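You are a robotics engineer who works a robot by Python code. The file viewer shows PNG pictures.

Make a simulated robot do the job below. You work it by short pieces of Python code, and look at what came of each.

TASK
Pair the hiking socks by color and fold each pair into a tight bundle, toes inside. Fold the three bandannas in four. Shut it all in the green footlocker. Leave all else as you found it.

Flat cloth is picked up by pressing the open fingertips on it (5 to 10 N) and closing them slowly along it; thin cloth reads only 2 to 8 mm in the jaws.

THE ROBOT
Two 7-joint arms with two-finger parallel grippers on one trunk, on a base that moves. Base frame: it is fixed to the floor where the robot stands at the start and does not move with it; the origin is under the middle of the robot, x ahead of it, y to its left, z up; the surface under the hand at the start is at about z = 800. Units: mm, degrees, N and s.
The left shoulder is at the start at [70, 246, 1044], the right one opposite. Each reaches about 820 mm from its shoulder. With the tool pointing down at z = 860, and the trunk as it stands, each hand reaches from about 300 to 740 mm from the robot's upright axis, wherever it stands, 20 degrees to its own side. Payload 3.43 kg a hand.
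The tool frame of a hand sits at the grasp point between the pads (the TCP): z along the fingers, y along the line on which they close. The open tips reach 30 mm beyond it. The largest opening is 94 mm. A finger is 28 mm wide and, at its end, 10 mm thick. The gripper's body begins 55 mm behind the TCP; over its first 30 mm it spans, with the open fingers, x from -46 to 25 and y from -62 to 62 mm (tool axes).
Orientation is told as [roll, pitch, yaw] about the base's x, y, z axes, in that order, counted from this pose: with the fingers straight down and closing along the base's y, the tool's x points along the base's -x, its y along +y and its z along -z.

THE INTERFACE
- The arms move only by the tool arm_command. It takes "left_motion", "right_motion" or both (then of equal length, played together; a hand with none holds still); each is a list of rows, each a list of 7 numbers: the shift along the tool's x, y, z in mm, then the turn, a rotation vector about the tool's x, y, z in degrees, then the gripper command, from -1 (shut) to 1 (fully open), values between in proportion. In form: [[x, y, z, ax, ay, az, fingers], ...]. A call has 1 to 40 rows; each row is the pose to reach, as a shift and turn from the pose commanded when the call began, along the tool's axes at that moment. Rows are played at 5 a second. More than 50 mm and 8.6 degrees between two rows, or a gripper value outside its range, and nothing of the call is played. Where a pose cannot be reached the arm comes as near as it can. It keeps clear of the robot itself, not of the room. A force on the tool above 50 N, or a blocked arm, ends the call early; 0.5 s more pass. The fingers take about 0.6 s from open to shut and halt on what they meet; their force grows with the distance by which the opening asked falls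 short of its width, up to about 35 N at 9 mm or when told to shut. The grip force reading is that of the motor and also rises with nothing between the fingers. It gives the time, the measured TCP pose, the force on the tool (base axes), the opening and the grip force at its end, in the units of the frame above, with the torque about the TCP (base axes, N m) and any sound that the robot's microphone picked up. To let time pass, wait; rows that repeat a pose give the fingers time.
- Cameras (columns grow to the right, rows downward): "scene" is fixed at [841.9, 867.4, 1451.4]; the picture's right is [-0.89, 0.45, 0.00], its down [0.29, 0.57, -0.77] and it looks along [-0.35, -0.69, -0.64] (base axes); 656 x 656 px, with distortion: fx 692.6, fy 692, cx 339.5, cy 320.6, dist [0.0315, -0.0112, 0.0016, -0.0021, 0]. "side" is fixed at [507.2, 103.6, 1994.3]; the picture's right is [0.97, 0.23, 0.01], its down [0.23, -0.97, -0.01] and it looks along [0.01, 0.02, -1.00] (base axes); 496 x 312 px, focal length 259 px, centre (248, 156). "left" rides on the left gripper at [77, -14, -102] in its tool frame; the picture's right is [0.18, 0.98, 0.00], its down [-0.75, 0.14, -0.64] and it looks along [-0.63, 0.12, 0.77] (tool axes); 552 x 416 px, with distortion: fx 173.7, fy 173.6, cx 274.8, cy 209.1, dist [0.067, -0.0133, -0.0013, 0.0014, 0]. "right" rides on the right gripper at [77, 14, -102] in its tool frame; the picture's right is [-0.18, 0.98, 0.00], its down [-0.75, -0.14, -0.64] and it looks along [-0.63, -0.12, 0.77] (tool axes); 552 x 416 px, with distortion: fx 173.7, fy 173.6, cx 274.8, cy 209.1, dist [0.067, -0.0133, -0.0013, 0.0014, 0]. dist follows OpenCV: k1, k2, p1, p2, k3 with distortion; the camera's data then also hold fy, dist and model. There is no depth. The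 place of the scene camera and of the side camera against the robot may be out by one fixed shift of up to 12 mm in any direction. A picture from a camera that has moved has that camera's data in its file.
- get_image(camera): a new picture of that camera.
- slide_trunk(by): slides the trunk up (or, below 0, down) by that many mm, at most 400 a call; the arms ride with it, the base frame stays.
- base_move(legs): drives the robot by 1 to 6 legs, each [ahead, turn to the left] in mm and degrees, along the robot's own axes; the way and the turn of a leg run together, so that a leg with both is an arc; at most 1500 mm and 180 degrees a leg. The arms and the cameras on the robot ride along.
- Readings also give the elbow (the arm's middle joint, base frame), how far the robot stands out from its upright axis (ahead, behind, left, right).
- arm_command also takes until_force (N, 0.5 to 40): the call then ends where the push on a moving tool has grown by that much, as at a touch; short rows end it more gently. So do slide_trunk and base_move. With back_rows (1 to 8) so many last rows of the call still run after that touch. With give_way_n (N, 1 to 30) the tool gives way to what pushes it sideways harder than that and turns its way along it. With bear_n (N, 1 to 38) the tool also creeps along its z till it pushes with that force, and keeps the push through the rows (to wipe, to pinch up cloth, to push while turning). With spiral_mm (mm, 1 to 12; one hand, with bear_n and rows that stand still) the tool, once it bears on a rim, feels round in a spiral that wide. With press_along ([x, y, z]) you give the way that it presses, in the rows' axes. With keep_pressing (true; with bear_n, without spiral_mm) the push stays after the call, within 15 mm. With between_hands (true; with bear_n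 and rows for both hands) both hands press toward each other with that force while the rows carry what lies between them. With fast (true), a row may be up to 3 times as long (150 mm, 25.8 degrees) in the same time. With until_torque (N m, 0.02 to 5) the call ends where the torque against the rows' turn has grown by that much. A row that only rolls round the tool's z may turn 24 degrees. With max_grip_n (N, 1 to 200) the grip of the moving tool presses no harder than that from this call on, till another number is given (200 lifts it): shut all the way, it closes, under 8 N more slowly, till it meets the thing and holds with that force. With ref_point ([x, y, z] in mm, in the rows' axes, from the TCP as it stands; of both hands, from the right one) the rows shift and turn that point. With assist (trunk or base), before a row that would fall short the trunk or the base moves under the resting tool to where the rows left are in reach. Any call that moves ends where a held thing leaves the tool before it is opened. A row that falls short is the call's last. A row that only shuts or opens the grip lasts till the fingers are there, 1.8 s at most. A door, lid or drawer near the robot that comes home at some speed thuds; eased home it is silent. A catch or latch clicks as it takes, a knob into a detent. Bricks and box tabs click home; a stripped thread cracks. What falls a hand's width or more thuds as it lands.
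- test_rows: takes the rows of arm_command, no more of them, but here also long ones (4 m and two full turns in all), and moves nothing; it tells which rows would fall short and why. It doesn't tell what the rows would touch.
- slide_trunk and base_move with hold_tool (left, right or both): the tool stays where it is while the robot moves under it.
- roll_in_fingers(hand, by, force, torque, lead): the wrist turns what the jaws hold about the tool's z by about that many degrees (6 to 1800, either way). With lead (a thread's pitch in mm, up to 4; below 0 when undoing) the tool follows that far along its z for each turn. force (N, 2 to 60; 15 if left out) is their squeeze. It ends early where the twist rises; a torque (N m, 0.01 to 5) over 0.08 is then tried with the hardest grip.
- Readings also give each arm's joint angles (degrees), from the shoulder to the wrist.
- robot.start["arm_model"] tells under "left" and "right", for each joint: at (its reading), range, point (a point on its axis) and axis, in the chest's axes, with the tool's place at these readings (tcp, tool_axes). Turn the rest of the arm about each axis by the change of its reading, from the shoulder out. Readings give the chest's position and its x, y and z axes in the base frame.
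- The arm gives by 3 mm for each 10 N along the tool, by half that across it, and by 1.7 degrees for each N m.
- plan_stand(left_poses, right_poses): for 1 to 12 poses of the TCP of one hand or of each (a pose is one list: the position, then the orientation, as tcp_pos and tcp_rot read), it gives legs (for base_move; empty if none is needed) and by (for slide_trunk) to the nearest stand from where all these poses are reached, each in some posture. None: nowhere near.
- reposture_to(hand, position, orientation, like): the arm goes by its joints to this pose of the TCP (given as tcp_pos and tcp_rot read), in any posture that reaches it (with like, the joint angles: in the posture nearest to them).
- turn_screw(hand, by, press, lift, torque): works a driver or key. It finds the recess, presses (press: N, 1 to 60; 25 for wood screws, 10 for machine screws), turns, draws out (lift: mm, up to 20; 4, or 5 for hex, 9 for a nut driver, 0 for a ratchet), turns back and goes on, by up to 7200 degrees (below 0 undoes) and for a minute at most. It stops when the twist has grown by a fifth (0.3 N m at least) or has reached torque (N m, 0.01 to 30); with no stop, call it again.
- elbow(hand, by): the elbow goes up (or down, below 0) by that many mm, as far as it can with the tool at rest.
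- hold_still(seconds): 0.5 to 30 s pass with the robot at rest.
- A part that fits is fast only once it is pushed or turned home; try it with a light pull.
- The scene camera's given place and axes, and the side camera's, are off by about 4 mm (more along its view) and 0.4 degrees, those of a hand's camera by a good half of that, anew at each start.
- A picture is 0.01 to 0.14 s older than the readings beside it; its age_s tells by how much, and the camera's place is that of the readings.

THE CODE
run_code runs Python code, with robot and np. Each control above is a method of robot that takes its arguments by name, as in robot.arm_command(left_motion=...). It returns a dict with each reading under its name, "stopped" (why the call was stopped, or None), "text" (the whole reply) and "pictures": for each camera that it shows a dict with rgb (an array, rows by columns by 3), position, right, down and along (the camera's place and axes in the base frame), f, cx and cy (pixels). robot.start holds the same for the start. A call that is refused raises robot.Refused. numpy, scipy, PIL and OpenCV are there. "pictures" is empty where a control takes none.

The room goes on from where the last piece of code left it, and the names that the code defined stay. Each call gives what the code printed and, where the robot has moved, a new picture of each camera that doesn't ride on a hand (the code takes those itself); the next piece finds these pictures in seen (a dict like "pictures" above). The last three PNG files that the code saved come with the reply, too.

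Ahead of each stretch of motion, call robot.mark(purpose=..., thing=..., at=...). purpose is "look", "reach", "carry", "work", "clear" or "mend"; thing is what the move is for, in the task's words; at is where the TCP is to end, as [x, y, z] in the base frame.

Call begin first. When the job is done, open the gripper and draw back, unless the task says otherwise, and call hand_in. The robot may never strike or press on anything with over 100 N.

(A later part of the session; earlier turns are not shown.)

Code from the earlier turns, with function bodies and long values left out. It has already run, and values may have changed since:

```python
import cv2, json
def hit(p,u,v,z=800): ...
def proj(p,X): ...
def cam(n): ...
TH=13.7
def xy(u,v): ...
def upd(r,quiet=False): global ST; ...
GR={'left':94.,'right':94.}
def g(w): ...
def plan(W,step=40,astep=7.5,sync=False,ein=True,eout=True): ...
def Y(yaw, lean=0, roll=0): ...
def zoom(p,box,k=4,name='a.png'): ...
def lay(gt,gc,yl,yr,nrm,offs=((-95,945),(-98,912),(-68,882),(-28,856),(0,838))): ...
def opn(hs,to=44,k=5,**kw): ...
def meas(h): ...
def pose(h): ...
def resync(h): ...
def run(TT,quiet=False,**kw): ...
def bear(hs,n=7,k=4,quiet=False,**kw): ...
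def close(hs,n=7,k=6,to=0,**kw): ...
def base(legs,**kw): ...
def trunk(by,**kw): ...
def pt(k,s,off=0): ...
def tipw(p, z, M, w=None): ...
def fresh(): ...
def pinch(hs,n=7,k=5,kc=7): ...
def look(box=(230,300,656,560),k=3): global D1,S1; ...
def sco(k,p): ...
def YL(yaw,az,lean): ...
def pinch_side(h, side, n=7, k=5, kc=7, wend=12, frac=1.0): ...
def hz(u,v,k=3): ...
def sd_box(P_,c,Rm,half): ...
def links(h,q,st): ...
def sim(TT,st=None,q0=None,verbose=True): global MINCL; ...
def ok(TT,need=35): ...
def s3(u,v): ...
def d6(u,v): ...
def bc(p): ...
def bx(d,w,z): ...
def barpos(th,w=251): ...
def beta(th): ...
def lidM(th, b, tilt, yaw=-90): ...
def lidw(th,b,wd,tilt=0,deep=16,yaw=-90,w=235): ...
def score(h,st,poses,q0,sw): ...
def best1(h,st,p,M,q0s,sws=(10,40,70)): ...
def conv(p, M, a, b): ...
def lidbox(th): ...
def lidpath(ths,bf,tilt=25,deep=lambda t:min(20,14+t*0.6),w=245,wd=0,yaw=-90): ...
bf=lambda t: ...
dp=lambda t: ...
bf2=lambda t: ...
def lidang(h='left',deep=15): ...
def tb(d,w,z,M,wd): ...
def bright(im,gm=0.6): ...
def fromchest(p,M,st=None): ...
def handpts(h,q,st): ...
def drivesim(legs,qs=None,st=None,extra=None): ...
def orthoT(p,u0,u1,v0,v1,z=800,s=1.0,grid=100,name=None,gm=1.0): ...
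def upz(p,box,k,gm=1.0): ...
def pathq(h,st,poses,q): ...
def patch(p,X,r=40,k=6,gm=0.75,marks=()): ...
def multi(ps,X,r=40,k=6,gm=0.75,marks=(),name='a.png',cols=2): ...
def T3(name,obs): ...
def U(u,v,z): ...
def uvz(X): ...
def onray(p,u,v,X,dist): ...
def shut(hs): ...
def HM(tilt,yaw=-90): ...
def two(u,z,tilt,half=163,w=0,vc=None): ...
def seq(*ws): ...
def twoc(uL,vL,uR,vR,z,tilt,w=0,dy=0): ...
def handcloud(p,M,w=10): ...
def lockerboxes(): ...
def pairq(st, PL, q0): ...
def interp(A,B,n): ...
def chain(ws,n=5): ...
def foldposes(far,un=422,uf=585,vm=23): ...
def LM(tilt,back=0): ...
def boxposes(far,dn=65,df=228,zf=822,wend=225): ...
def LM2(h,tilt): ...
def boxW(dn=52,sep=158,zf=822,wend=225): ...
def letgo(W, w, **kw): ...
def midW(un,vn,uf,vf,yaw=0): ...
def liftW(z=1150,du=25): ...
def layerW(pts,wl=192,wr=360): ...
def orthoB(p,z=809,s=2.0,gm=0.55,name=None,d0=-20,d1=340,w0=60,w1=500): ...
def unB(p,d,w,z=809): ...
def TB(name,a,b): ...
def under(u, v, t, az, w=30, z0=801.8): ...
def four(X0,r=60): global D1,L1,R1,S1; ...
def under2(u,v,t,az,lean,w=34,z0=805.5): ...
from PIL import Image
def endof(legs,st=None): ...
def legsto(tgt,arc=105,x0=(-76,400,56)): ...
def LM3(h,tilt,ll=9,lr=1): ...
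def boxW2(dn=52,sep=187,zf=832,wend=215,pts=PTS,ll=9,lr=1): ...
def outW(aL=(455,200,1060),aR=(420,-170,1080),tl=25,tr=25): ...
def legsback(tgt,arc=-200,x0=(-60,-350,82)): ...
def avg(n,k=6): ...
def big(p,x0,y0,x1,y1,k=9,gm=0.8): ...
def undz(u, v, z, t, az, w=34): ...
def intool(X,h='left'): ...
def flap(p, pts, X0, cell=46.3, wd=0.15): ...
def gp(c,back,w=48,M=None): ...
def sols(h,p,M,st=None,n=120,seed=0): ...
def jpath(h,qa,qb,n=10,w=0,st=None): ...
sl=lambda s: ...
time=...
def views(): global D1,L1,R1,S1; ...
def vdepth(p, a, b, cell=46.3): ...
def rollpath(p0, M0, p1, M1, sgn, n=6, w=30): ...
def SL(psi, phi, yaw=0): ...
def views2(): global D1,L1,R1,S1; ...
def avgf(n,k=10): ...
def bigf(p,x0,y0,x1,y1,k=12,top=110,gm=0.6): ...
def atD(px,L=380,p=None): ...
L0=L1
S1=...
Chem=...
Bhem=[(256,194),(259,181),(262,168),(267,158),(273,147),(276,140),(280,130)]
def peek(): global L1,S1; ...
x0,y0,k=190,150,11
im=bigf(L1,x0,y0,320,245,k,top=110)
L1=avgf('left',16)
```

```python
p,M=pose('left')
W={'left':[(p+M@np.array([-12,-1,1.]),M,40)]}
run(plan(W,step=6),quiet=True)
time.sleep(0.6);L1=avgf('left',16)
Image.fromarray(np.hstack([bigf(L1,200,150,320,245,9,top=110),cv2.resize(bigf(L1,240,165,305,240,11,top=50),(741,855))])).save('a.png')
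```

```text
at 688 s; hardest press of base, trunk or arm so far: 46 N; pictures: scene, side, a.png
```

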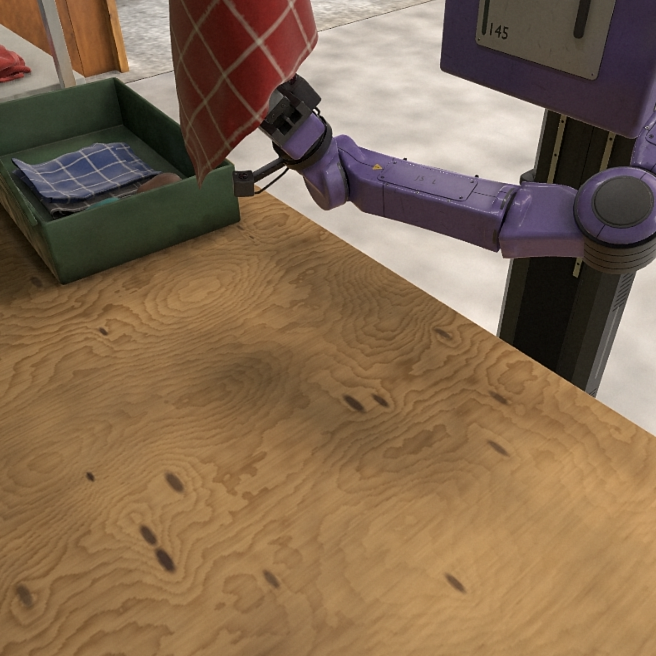

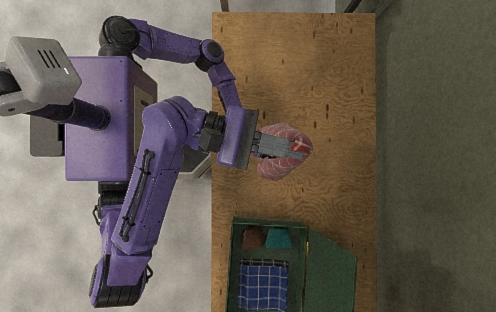

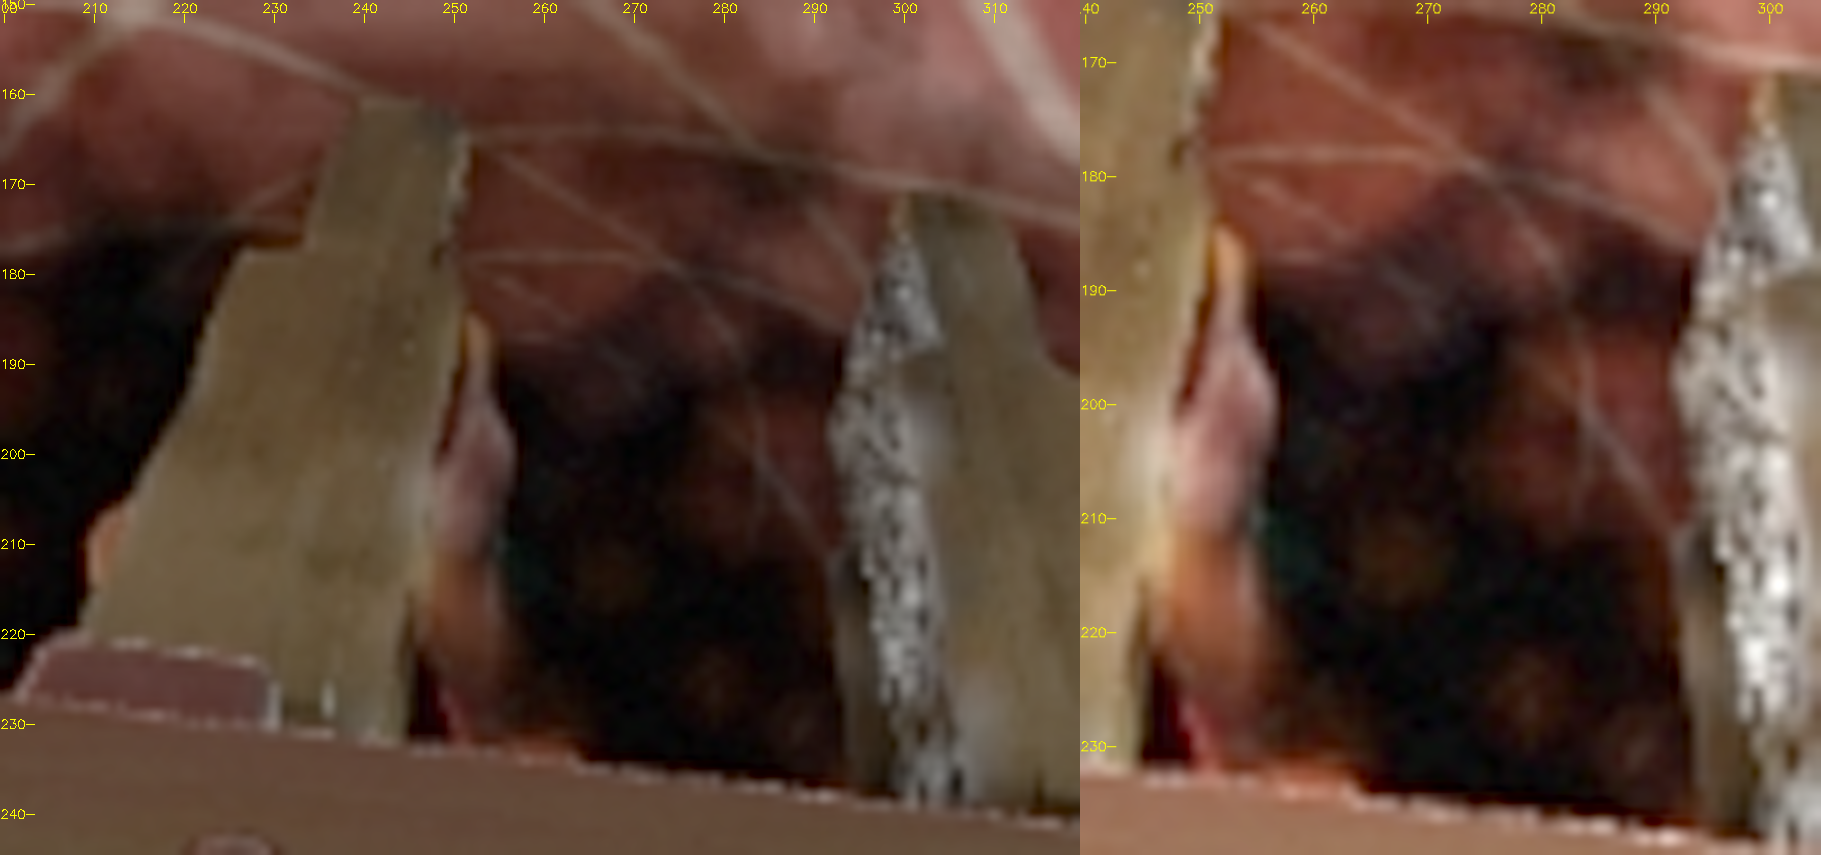

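```python
print([tuple(float(x) for x in intool(hit(L1,252,184,z))) for z in(1199,1205,1211)])
robot.mark(purpose='work',thing='red bandanna, grasp the second corner',at=[float(x) for x in pose('left')[0]])
shut(['left'])
time.sleep(0.4);L1=avgf('left',12)
Image.fromarray(bigf(L1,190,130,350,245,9,top=110)).save('a.png')
```

```text
[(2.5, -18.8, 15.0), (-0.8, -19.1, 20.0), (-4.0, -19.3, 25.1)]
t 688.3 [('left', 0.0, 27.4)] None
at 689 s; hardest press of base, trunk or arm so far: 46 N; pictures: scene, side, a.png
```

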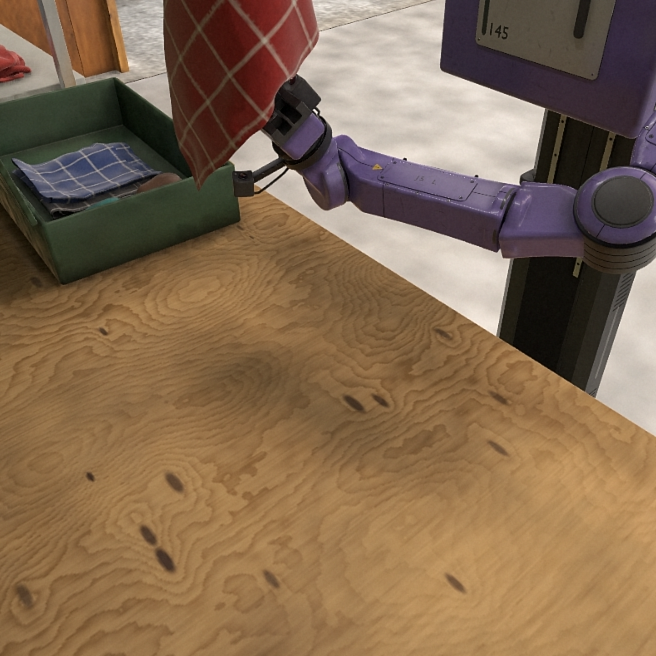

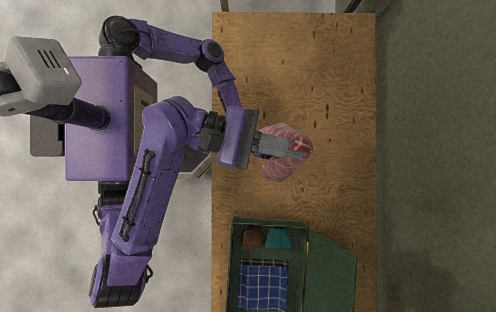

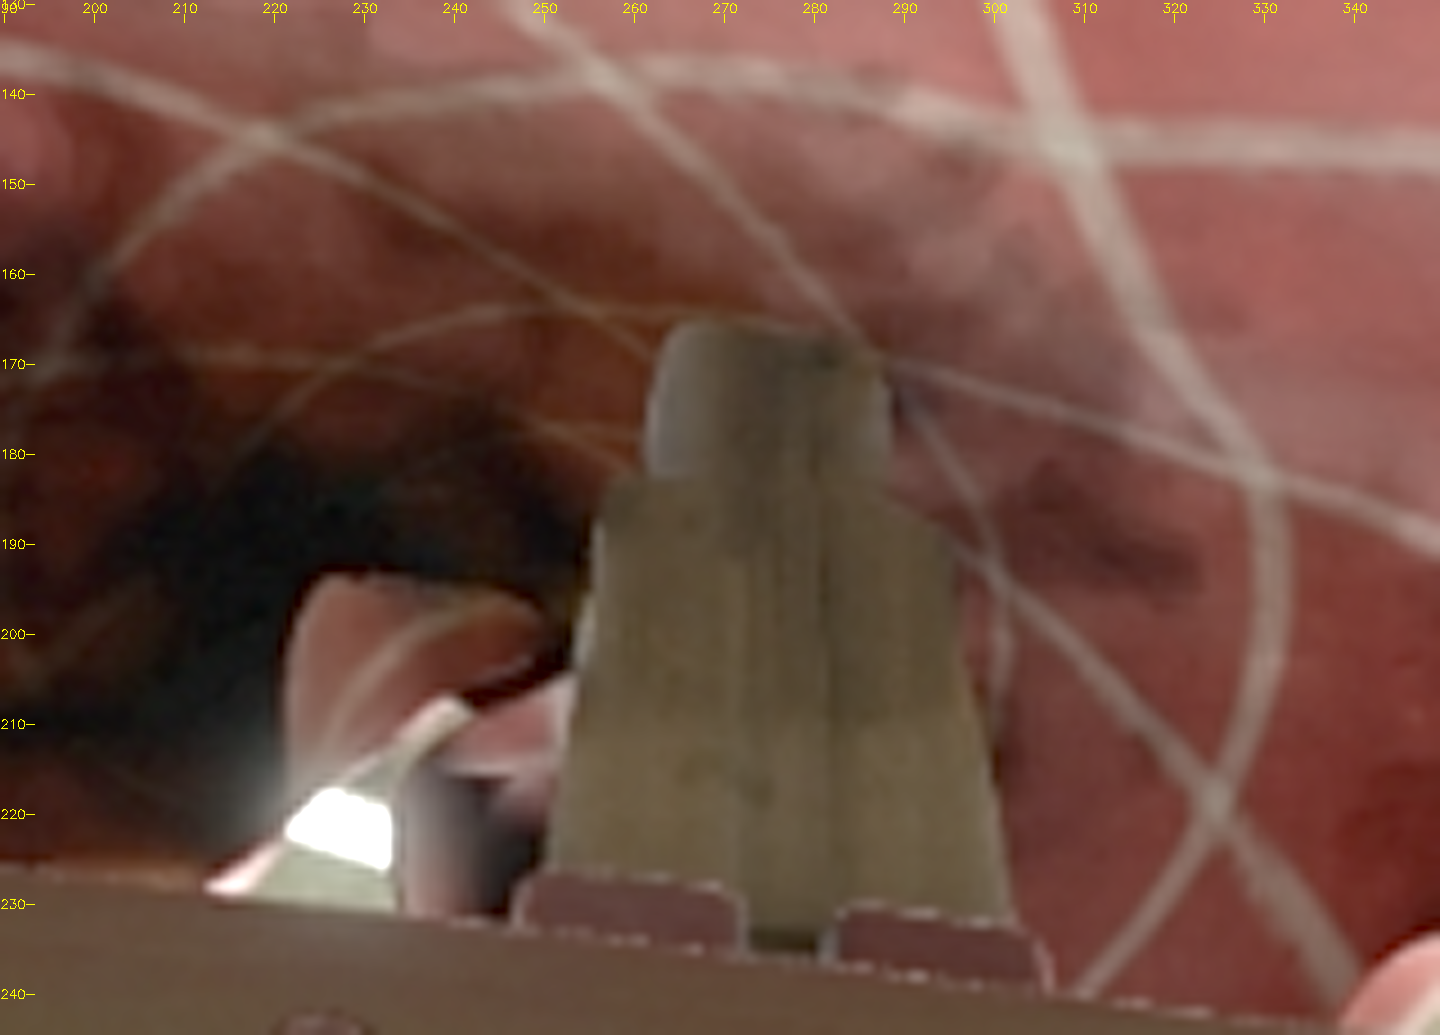

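```python
p,M=pose('left')
W={'left':[(p+np.array([0,0,-14.])+M@np.array([2,-3,0.]),M,14),(p+np.array([0,0,-28.])+M@np.array([3,-6,0.]),M,46)]}
robot.mark(purpose='mend',thing='red bandanna, second corner missed',at=[float(x) for x in W['left'][-1][0]])
run(plan(W,step=9),quiet=True)
time.sleep(1.5);L1=avgf('left',16)
Image.fromarray(np.hstack([bigf(L1,200,140,320,240,9,top=110),cv2.resize(bigf(L1,240,165,305,240,12,top=50),(780,900))])).save('a.png')
print(uvz(meas('left')[0]+30*meas('left')[1][:,2]))
```

```text
[ 652.    8. 1183.]
at 691 s; hardest press of base, trunk or arm so far: 46 N; pictures: scene, side, a.png
```

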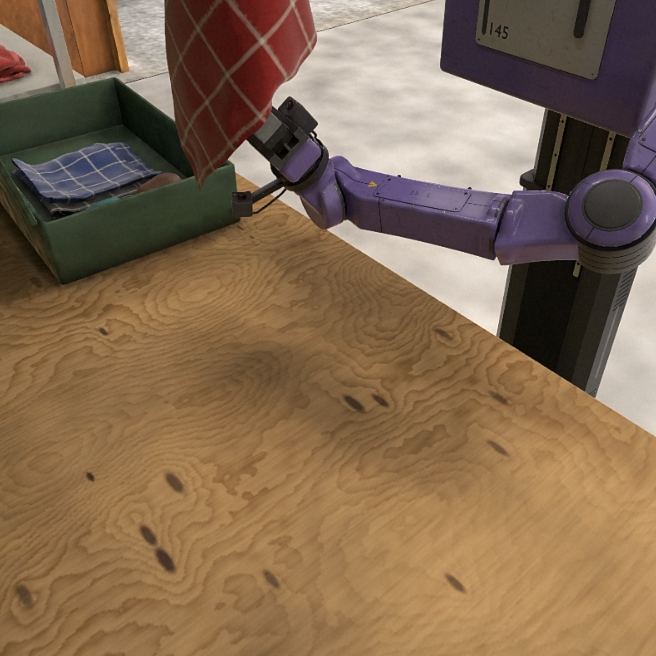

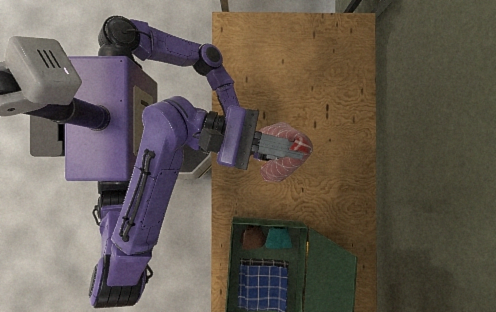

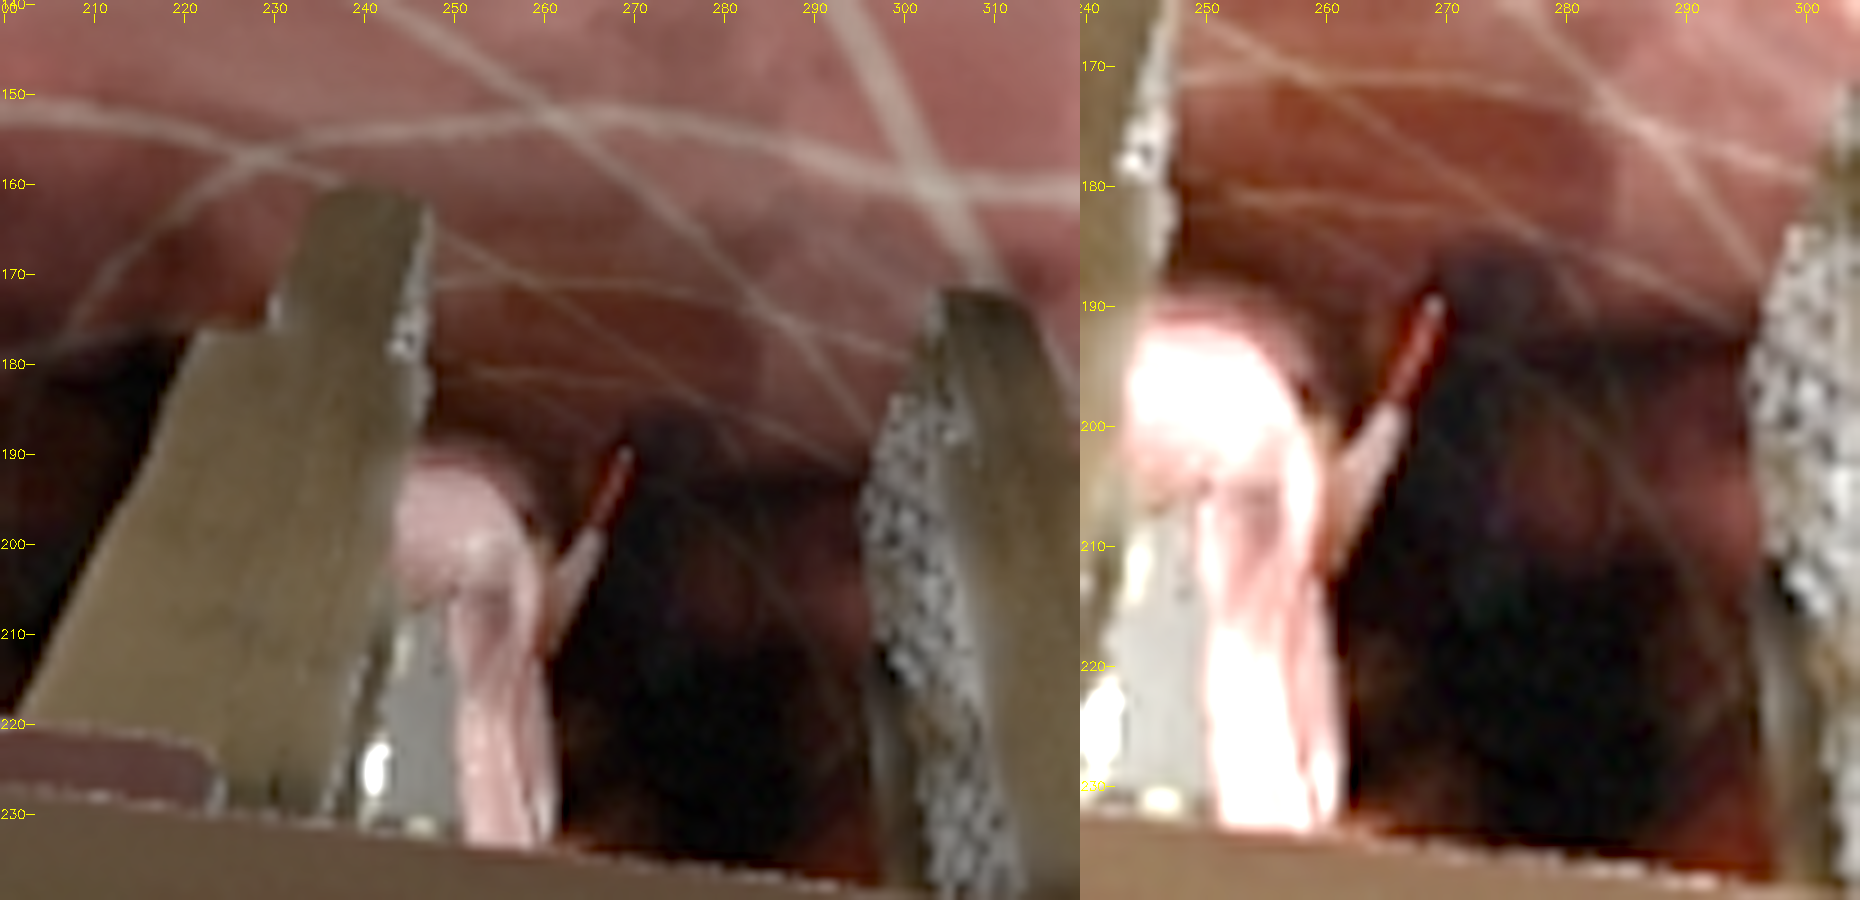

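```python
X=T3('B',[(L1,269.7,187.3),(L0,279.7,130.5)]);print(intool(X))
T3('Bx',[(L1,269,189.5),(L0,277.7,136)])
T3('Cfront',[(L1,247,188.5),(L0,256,116)])
# back wall crossings, to see whether the whole cloth has shifted
Image.fromarray(np.hstack([bigf(L0,180,30,360,210,5,top=140),bigf(L1,180,60,360,240,5,top=140)])).save('a.png')
print(uvz(L1['position']))
```

```text
B uv [649.   8.] z 1214.5 [1.0, 1.0]
[-21.8  -0.5  53.3]
Bx uv [648.   9.] z 1233.1 [0.6, 0.6]
Cfront uv [636. -16.] z 1185.4 [4.0, 4.0]
[ 629.   -1. 1029.]
at 691 s; hardest press of base, trunk or arm so far: 46 N; pictures: a.png
```

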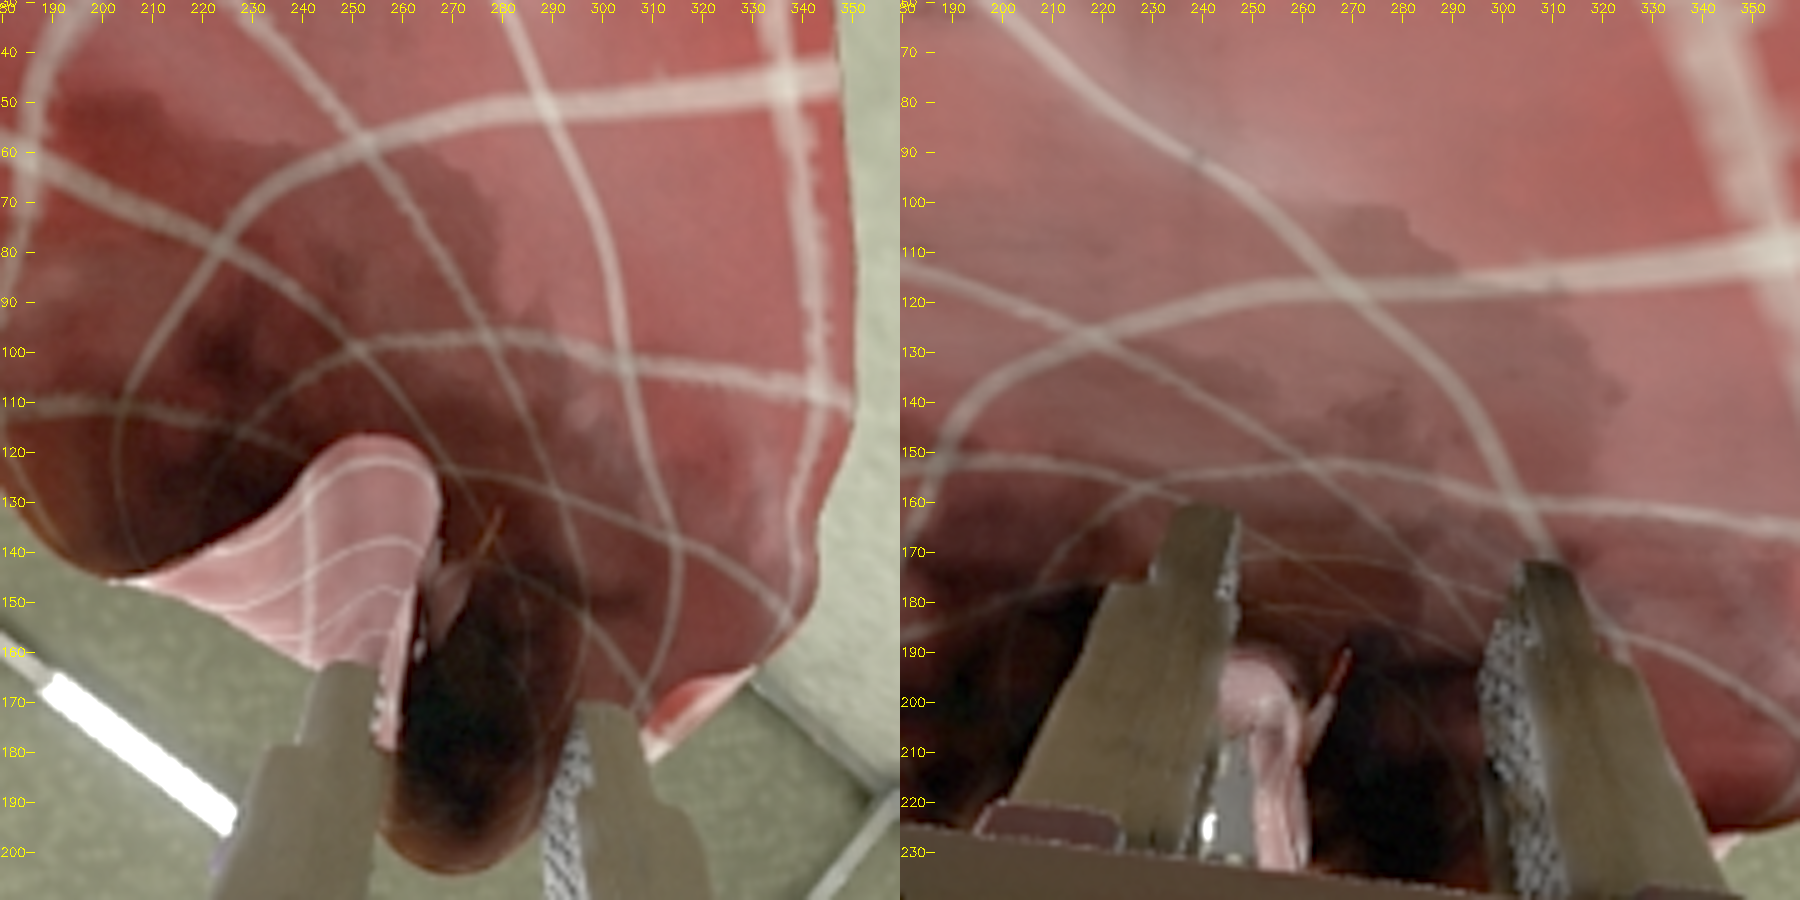

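```python
LA=L1
W={'left':[tipw(xy(625,18),1160,Y(TH-14,-136),34),tipw(xy(580,32),1148,Y(TH-22,-122),26),tipw(xy(552,42),1158,Y(TH-25,-110),22)]}
TT=plan(W,step=24,astep=6)
if ok(TT):
    robot.mark(purpose='reach',thing='red bandanna, the lower side corner',at=[float(x) for x in W['left'][-1][0]])
    run(TT);time.sleep(1.2)
    L1=avgf('left',8);S1=cam('scene')
    Image.fromarray(bigf(L1,190,110,350,240,9,top=200)).save('a.png')
    print(uvz(L1['position']))
```

```text
left n 9 maxerr 0.5 qend [  46.   32.   99.  128.  -77.   74. -111.] qmin [  45.    8.   97.   81. -120.   74. -111.] qmax [ 51.  32.  99. 128. -77.  88. -89.] clear table 141 elbow end [ 219.  529. 1045.]
TEST every row is in reach
t 693.3 stopped: None base [55.2, 101.1, 14.0] chest [56.0, 102.8, 1223.3]
  left [498.6, 175.8, 1148.4] [-180.0, -69.9, 168.5] F [3.1, 0.3, -0.6] w 23.8 gf 0.0 q [47.1, 31.9, 98.2, 128.0, -77.1, 74.6, -111.1] el [222.0, 530.0, 1048.0]
  right [567.2, 133.9, 1556.8] [-7.9, 88.5, 173.5] F [-0.9, -0.3, 0.3] w 1.8 gf 34.4 q [156.0, 26.0, 75.9, 96.1, 33.1, 98.2, 48.3] el [322.0, -189.0, 1470.0]
  > left joints allow a turn about the tool's z of: [60.0, -340.0]
  > hardest press of base, trunk or arm so far: 46 N
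  > stops so far: 1
[ 457.   71. 1039.]
at 693 s; hardest press of base, trunk or arm so far: 46 N; pictures: scene, side, a.png
```

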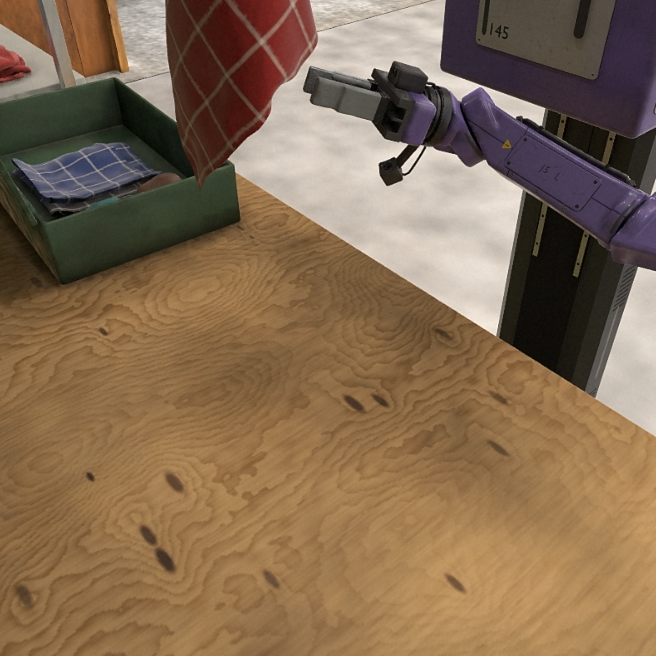

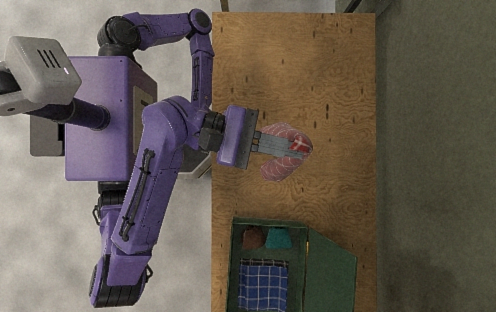

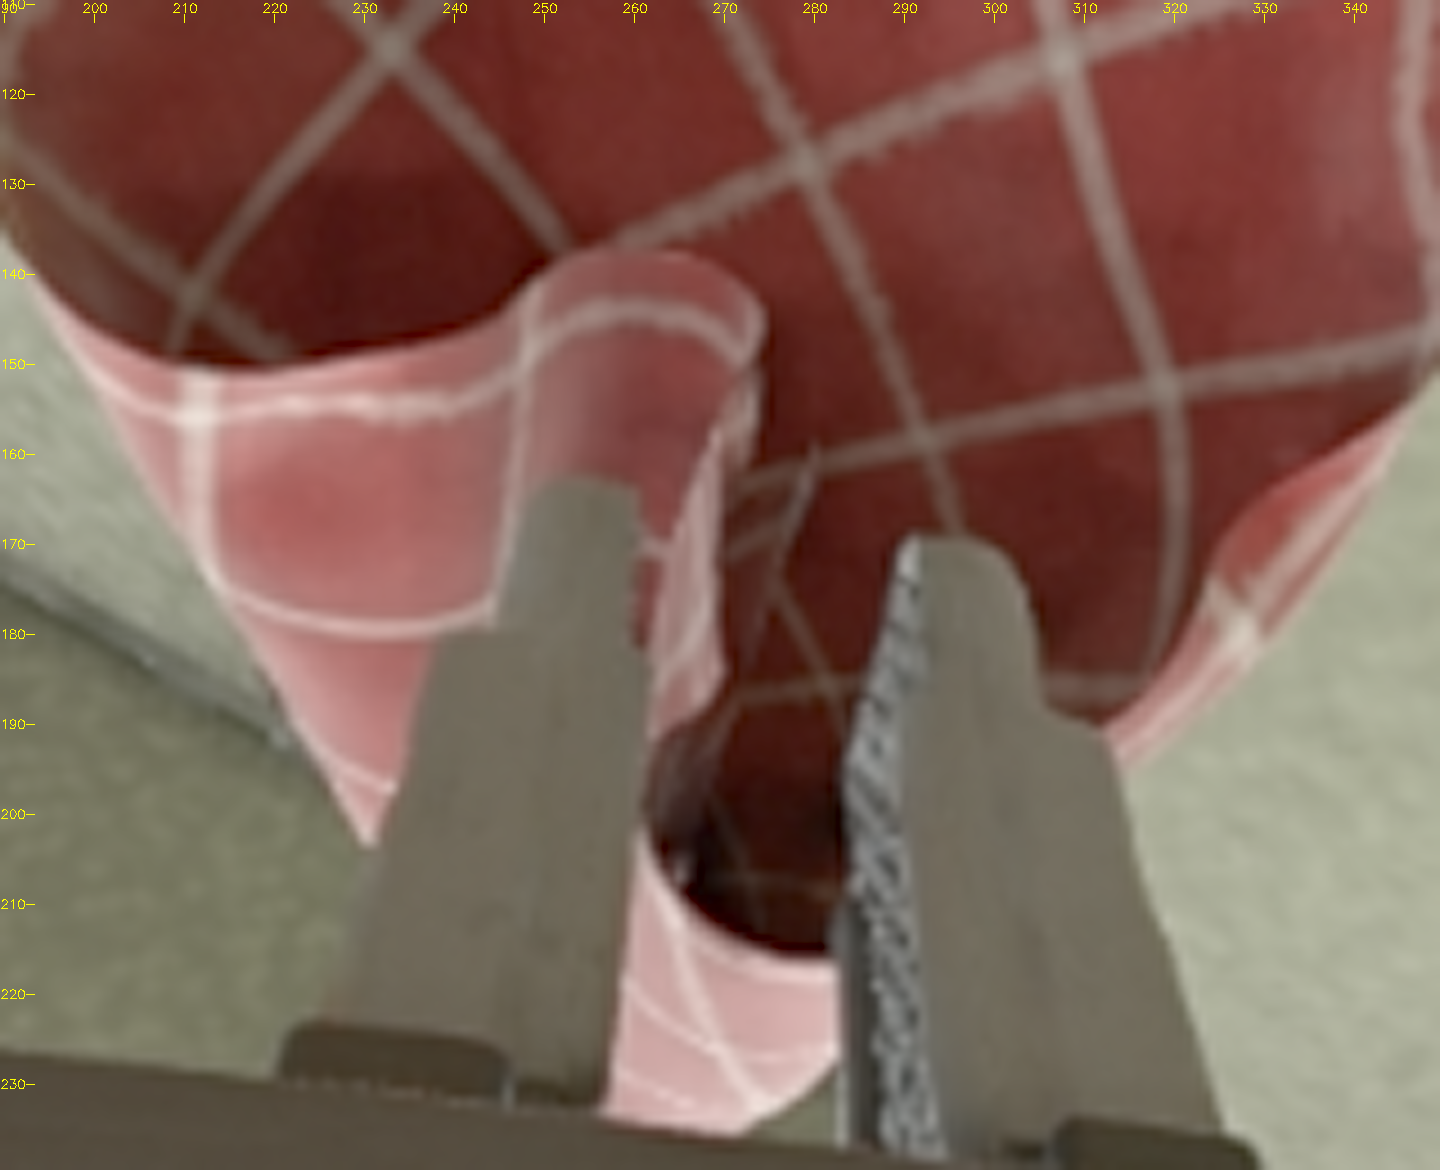

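```python
L1=avgf('left',12)
Image.fromarray(np.hstack([bigf(L1,250,135,295,220,14,top=170,gm=0.55),bigf(L0,240,112,285,197,14,top=200,gm=0.55)])).save('a.png')
T3('Btip',[(L1,280,159),(L0,279.7,130.5),(LA,269.7,187.3)])
T3('Btip2',[(L1,280,159),(LA,269.7,187.3)])
T3('Ctip',[(L1,270,186),(L0,258.5,179.5)])
T3('Cl6',[(L1,247.5,149),(L0,241,128.5)])
T3('Cl6up',[(L1,244.5,177),(L0,241,143.5)])
T3('Cfront',[(L1,262,137.5),(L0,256,116)])
T3('wall',[(L1,279,127.5),(L0,277.5,97)])
T3('wall',[(L1,279,127.5),(LA,262,152.5)])
T3('wall',[(L0,277.5,97),(LA,262,152.5)])
```

```text
Btip uv [652.   8.] z 1229.8 [1.2, 3.0, 2.0]
Btip2 uv [651.   9.] z 1229.6 [0.4, 0.4]
Ctip uv [578.  28.] z 1204.3 [0.1, 0.1]
Cl6 uv [616. -29.] z 1208.1 [1.1, 1.1]
Cl6up uv [611. -30.] z 1261.1 [1.7, 1.7]
Cfront uv [638. -21.] z 1198.9 [1.5, 1.5]
wall uv [674. -14.] z 1200.2 [2.1, 2.1]
wall uv [676. -12.] z 1200.7 [0.8, 0.8]
wall uv [672. -13.] z 1193.2 [2.7, 2.7]
at 693 s; hardest press of base, trunk or arm so far: 46 N; pictures: a.png
```

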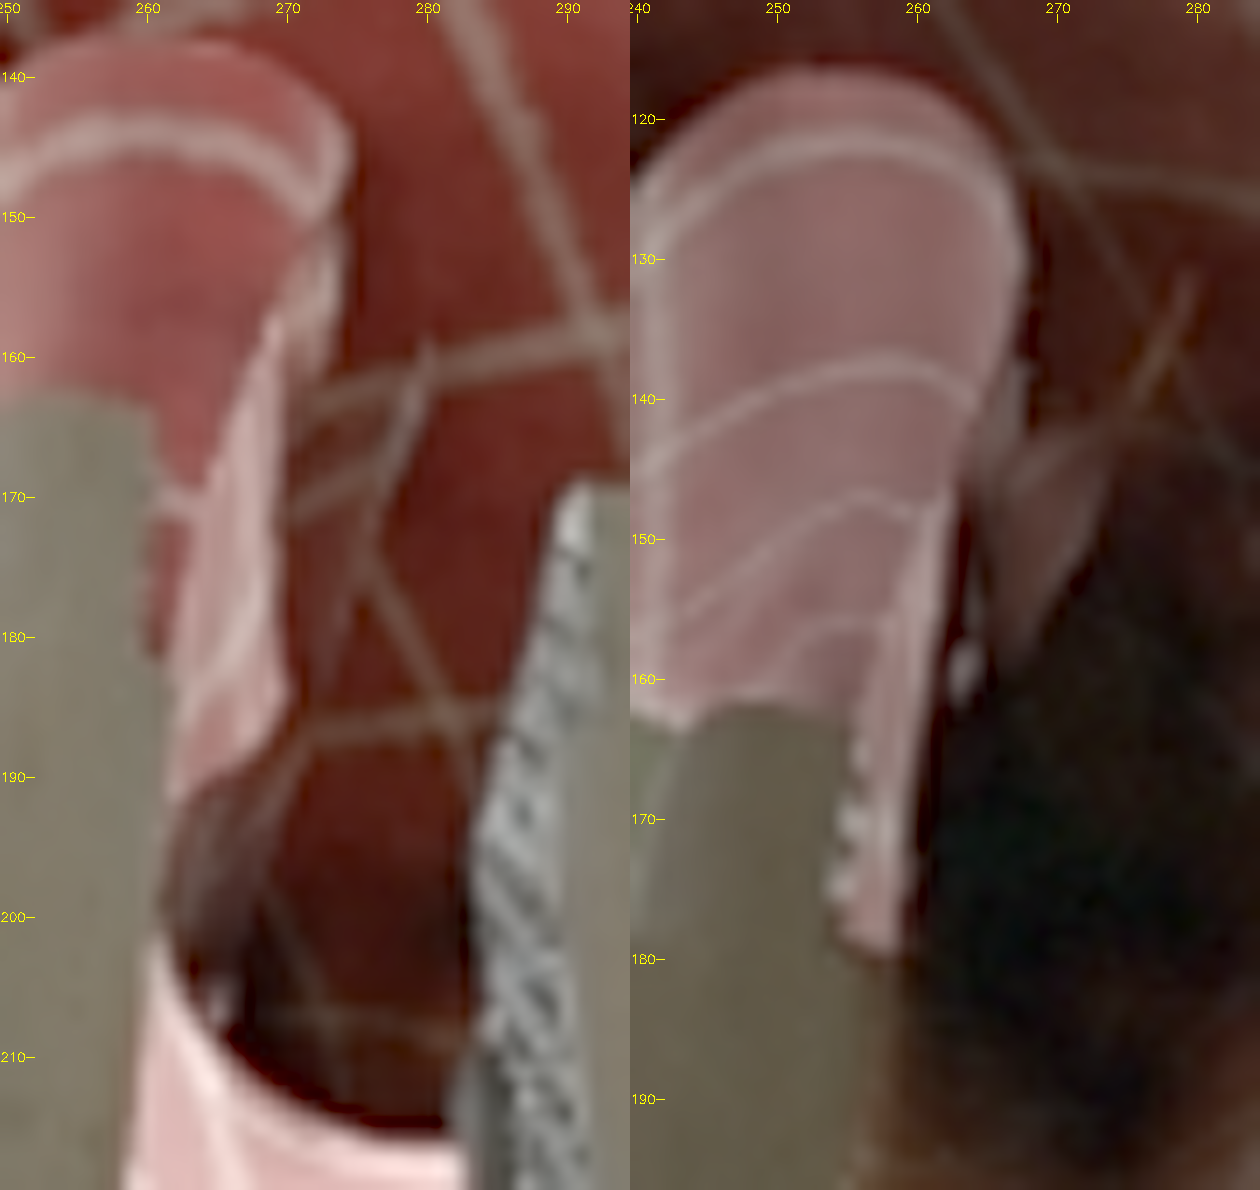

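```python
T3('lobe',[(L1,281,216),(L0,270,204)])
LB_=L1
Mu=Y(TH-27,-110)
W={'left':[tipw(xy(596,17.5),1174,Mu,26),tipw(xy(608,11.5),1192,Mu,26),tipw(xy(609,11),1209,Mu,26)]}
TT=plan(W,step=14,astep=6)
if ok(TT):
    run(TT,quiet=True);time.sleep(0.8)
    L1=avgf('left',10);S1=cam('scene')
    x0,y0,k=215,135,11
    im=bigf(L1,x0,y0,325,240,k,top=170)
    for X in(U(578,28,1204),U(651,9,1230),U(638,-21,1199)):
        a=proj(L1,X);cv2.circle(im,(int((a[0]-x0+.5)*k),int((a[1]-y0+.5)*k)),5,(0,255,0),1);print(intool(X))
    Image.fromarray(im).save('a.png')
```

```text
lobe uv [561.  60.] z 1222.6 [2.8, 2.8]
left n 9 maxerr 0.3 qend [  57.   26.  103.  119.  -62.   68. -110.] qmin [  48.   26.   98.  118.  -76.   68. -110.] qmax [  57.   32.  103.  127.  -62.   74. -107.] clear postL 151 elbow end [ 267.  511. 1080.]
TEST every row is in reach
[-6.8  1.4 -5.2]
[-5.9 17.7 72.9]
[ 24.1 -14.8  64.2]
at 696 s; hardest press of base, trunk or arm so far: 46 N; pictures: scene, side, a.png
```

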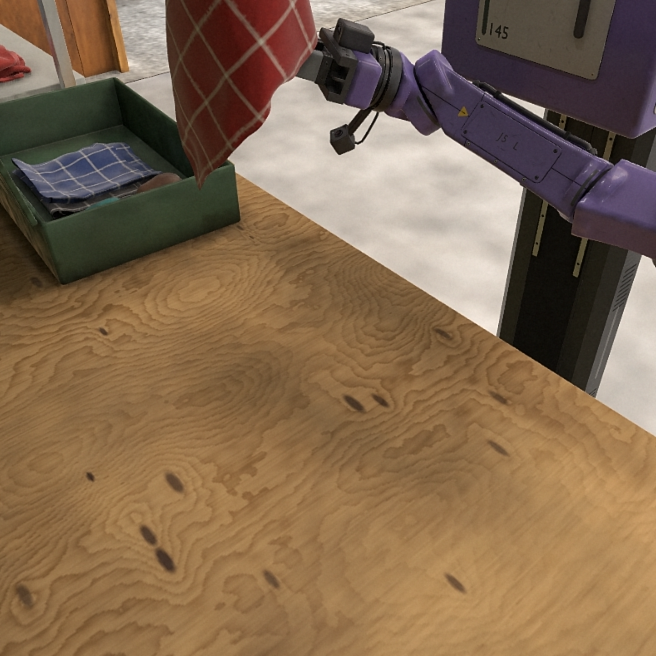

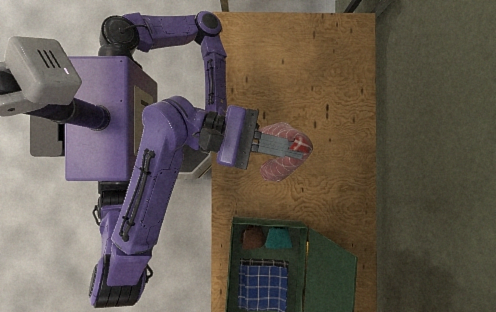

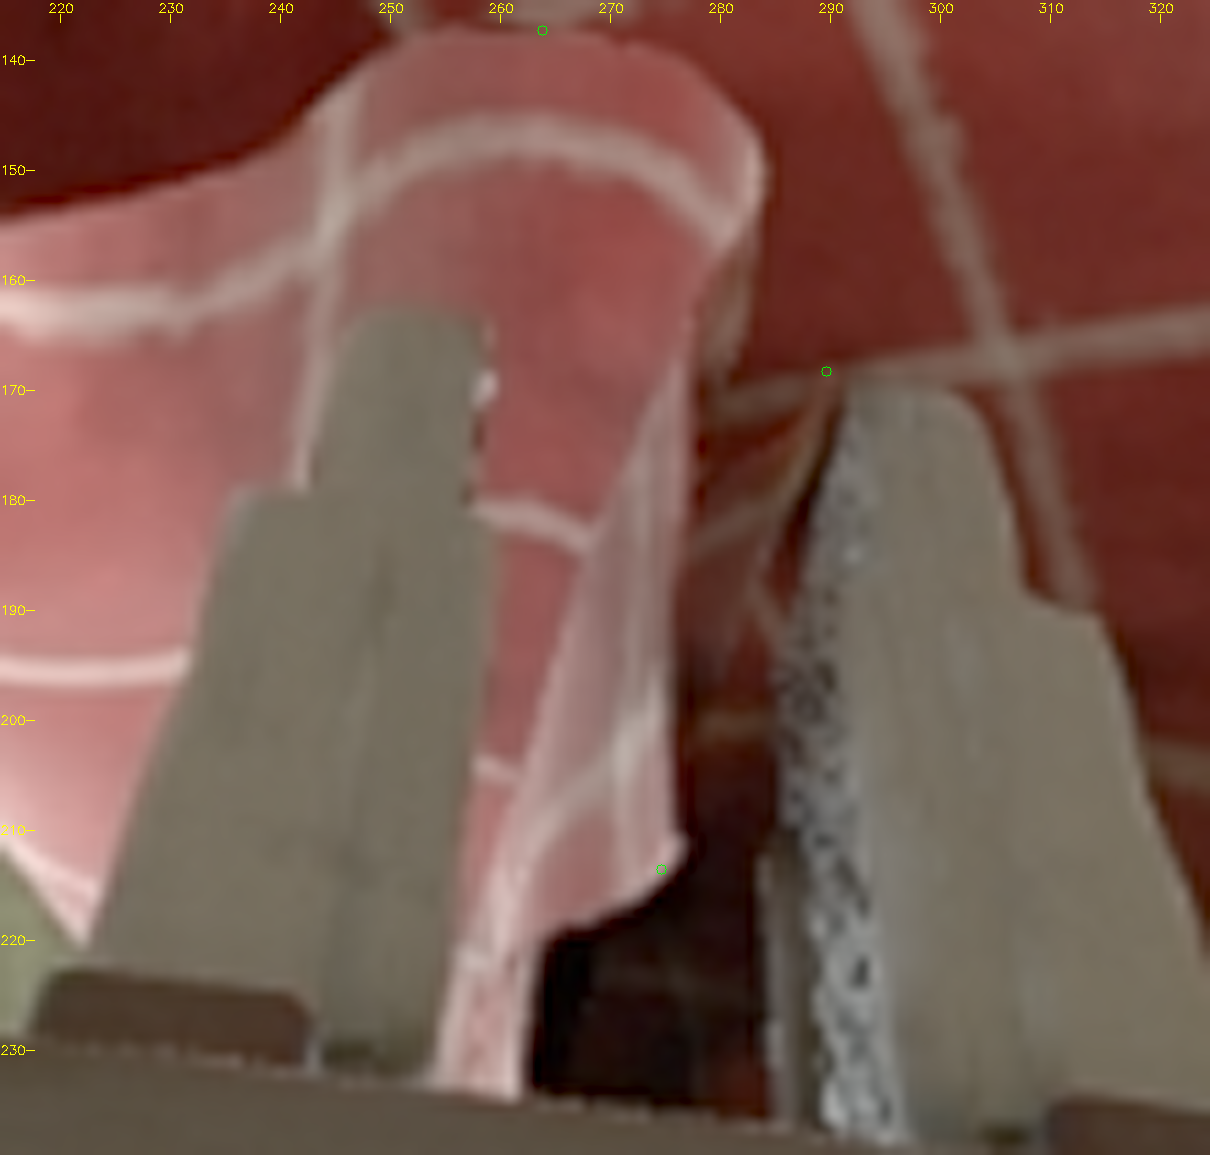

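```python
robot.mark(purpose='work',thing='red bandanna, grasp the second corner',at=[float(x) for x in pose('left')[0]])
shut(['left'])
time.sleep(0.3);L1=avgf('left',8)
Image.fromarray(bigf(L1,200,120,340,245,9,top=170)).save('a.png')
```

```text
t 696.1 [('left', 5.8, 35.0)] None
at 697 s; hardest press of base, trunk or arm so far: 46 N; pictures: scene, side, a.png
```

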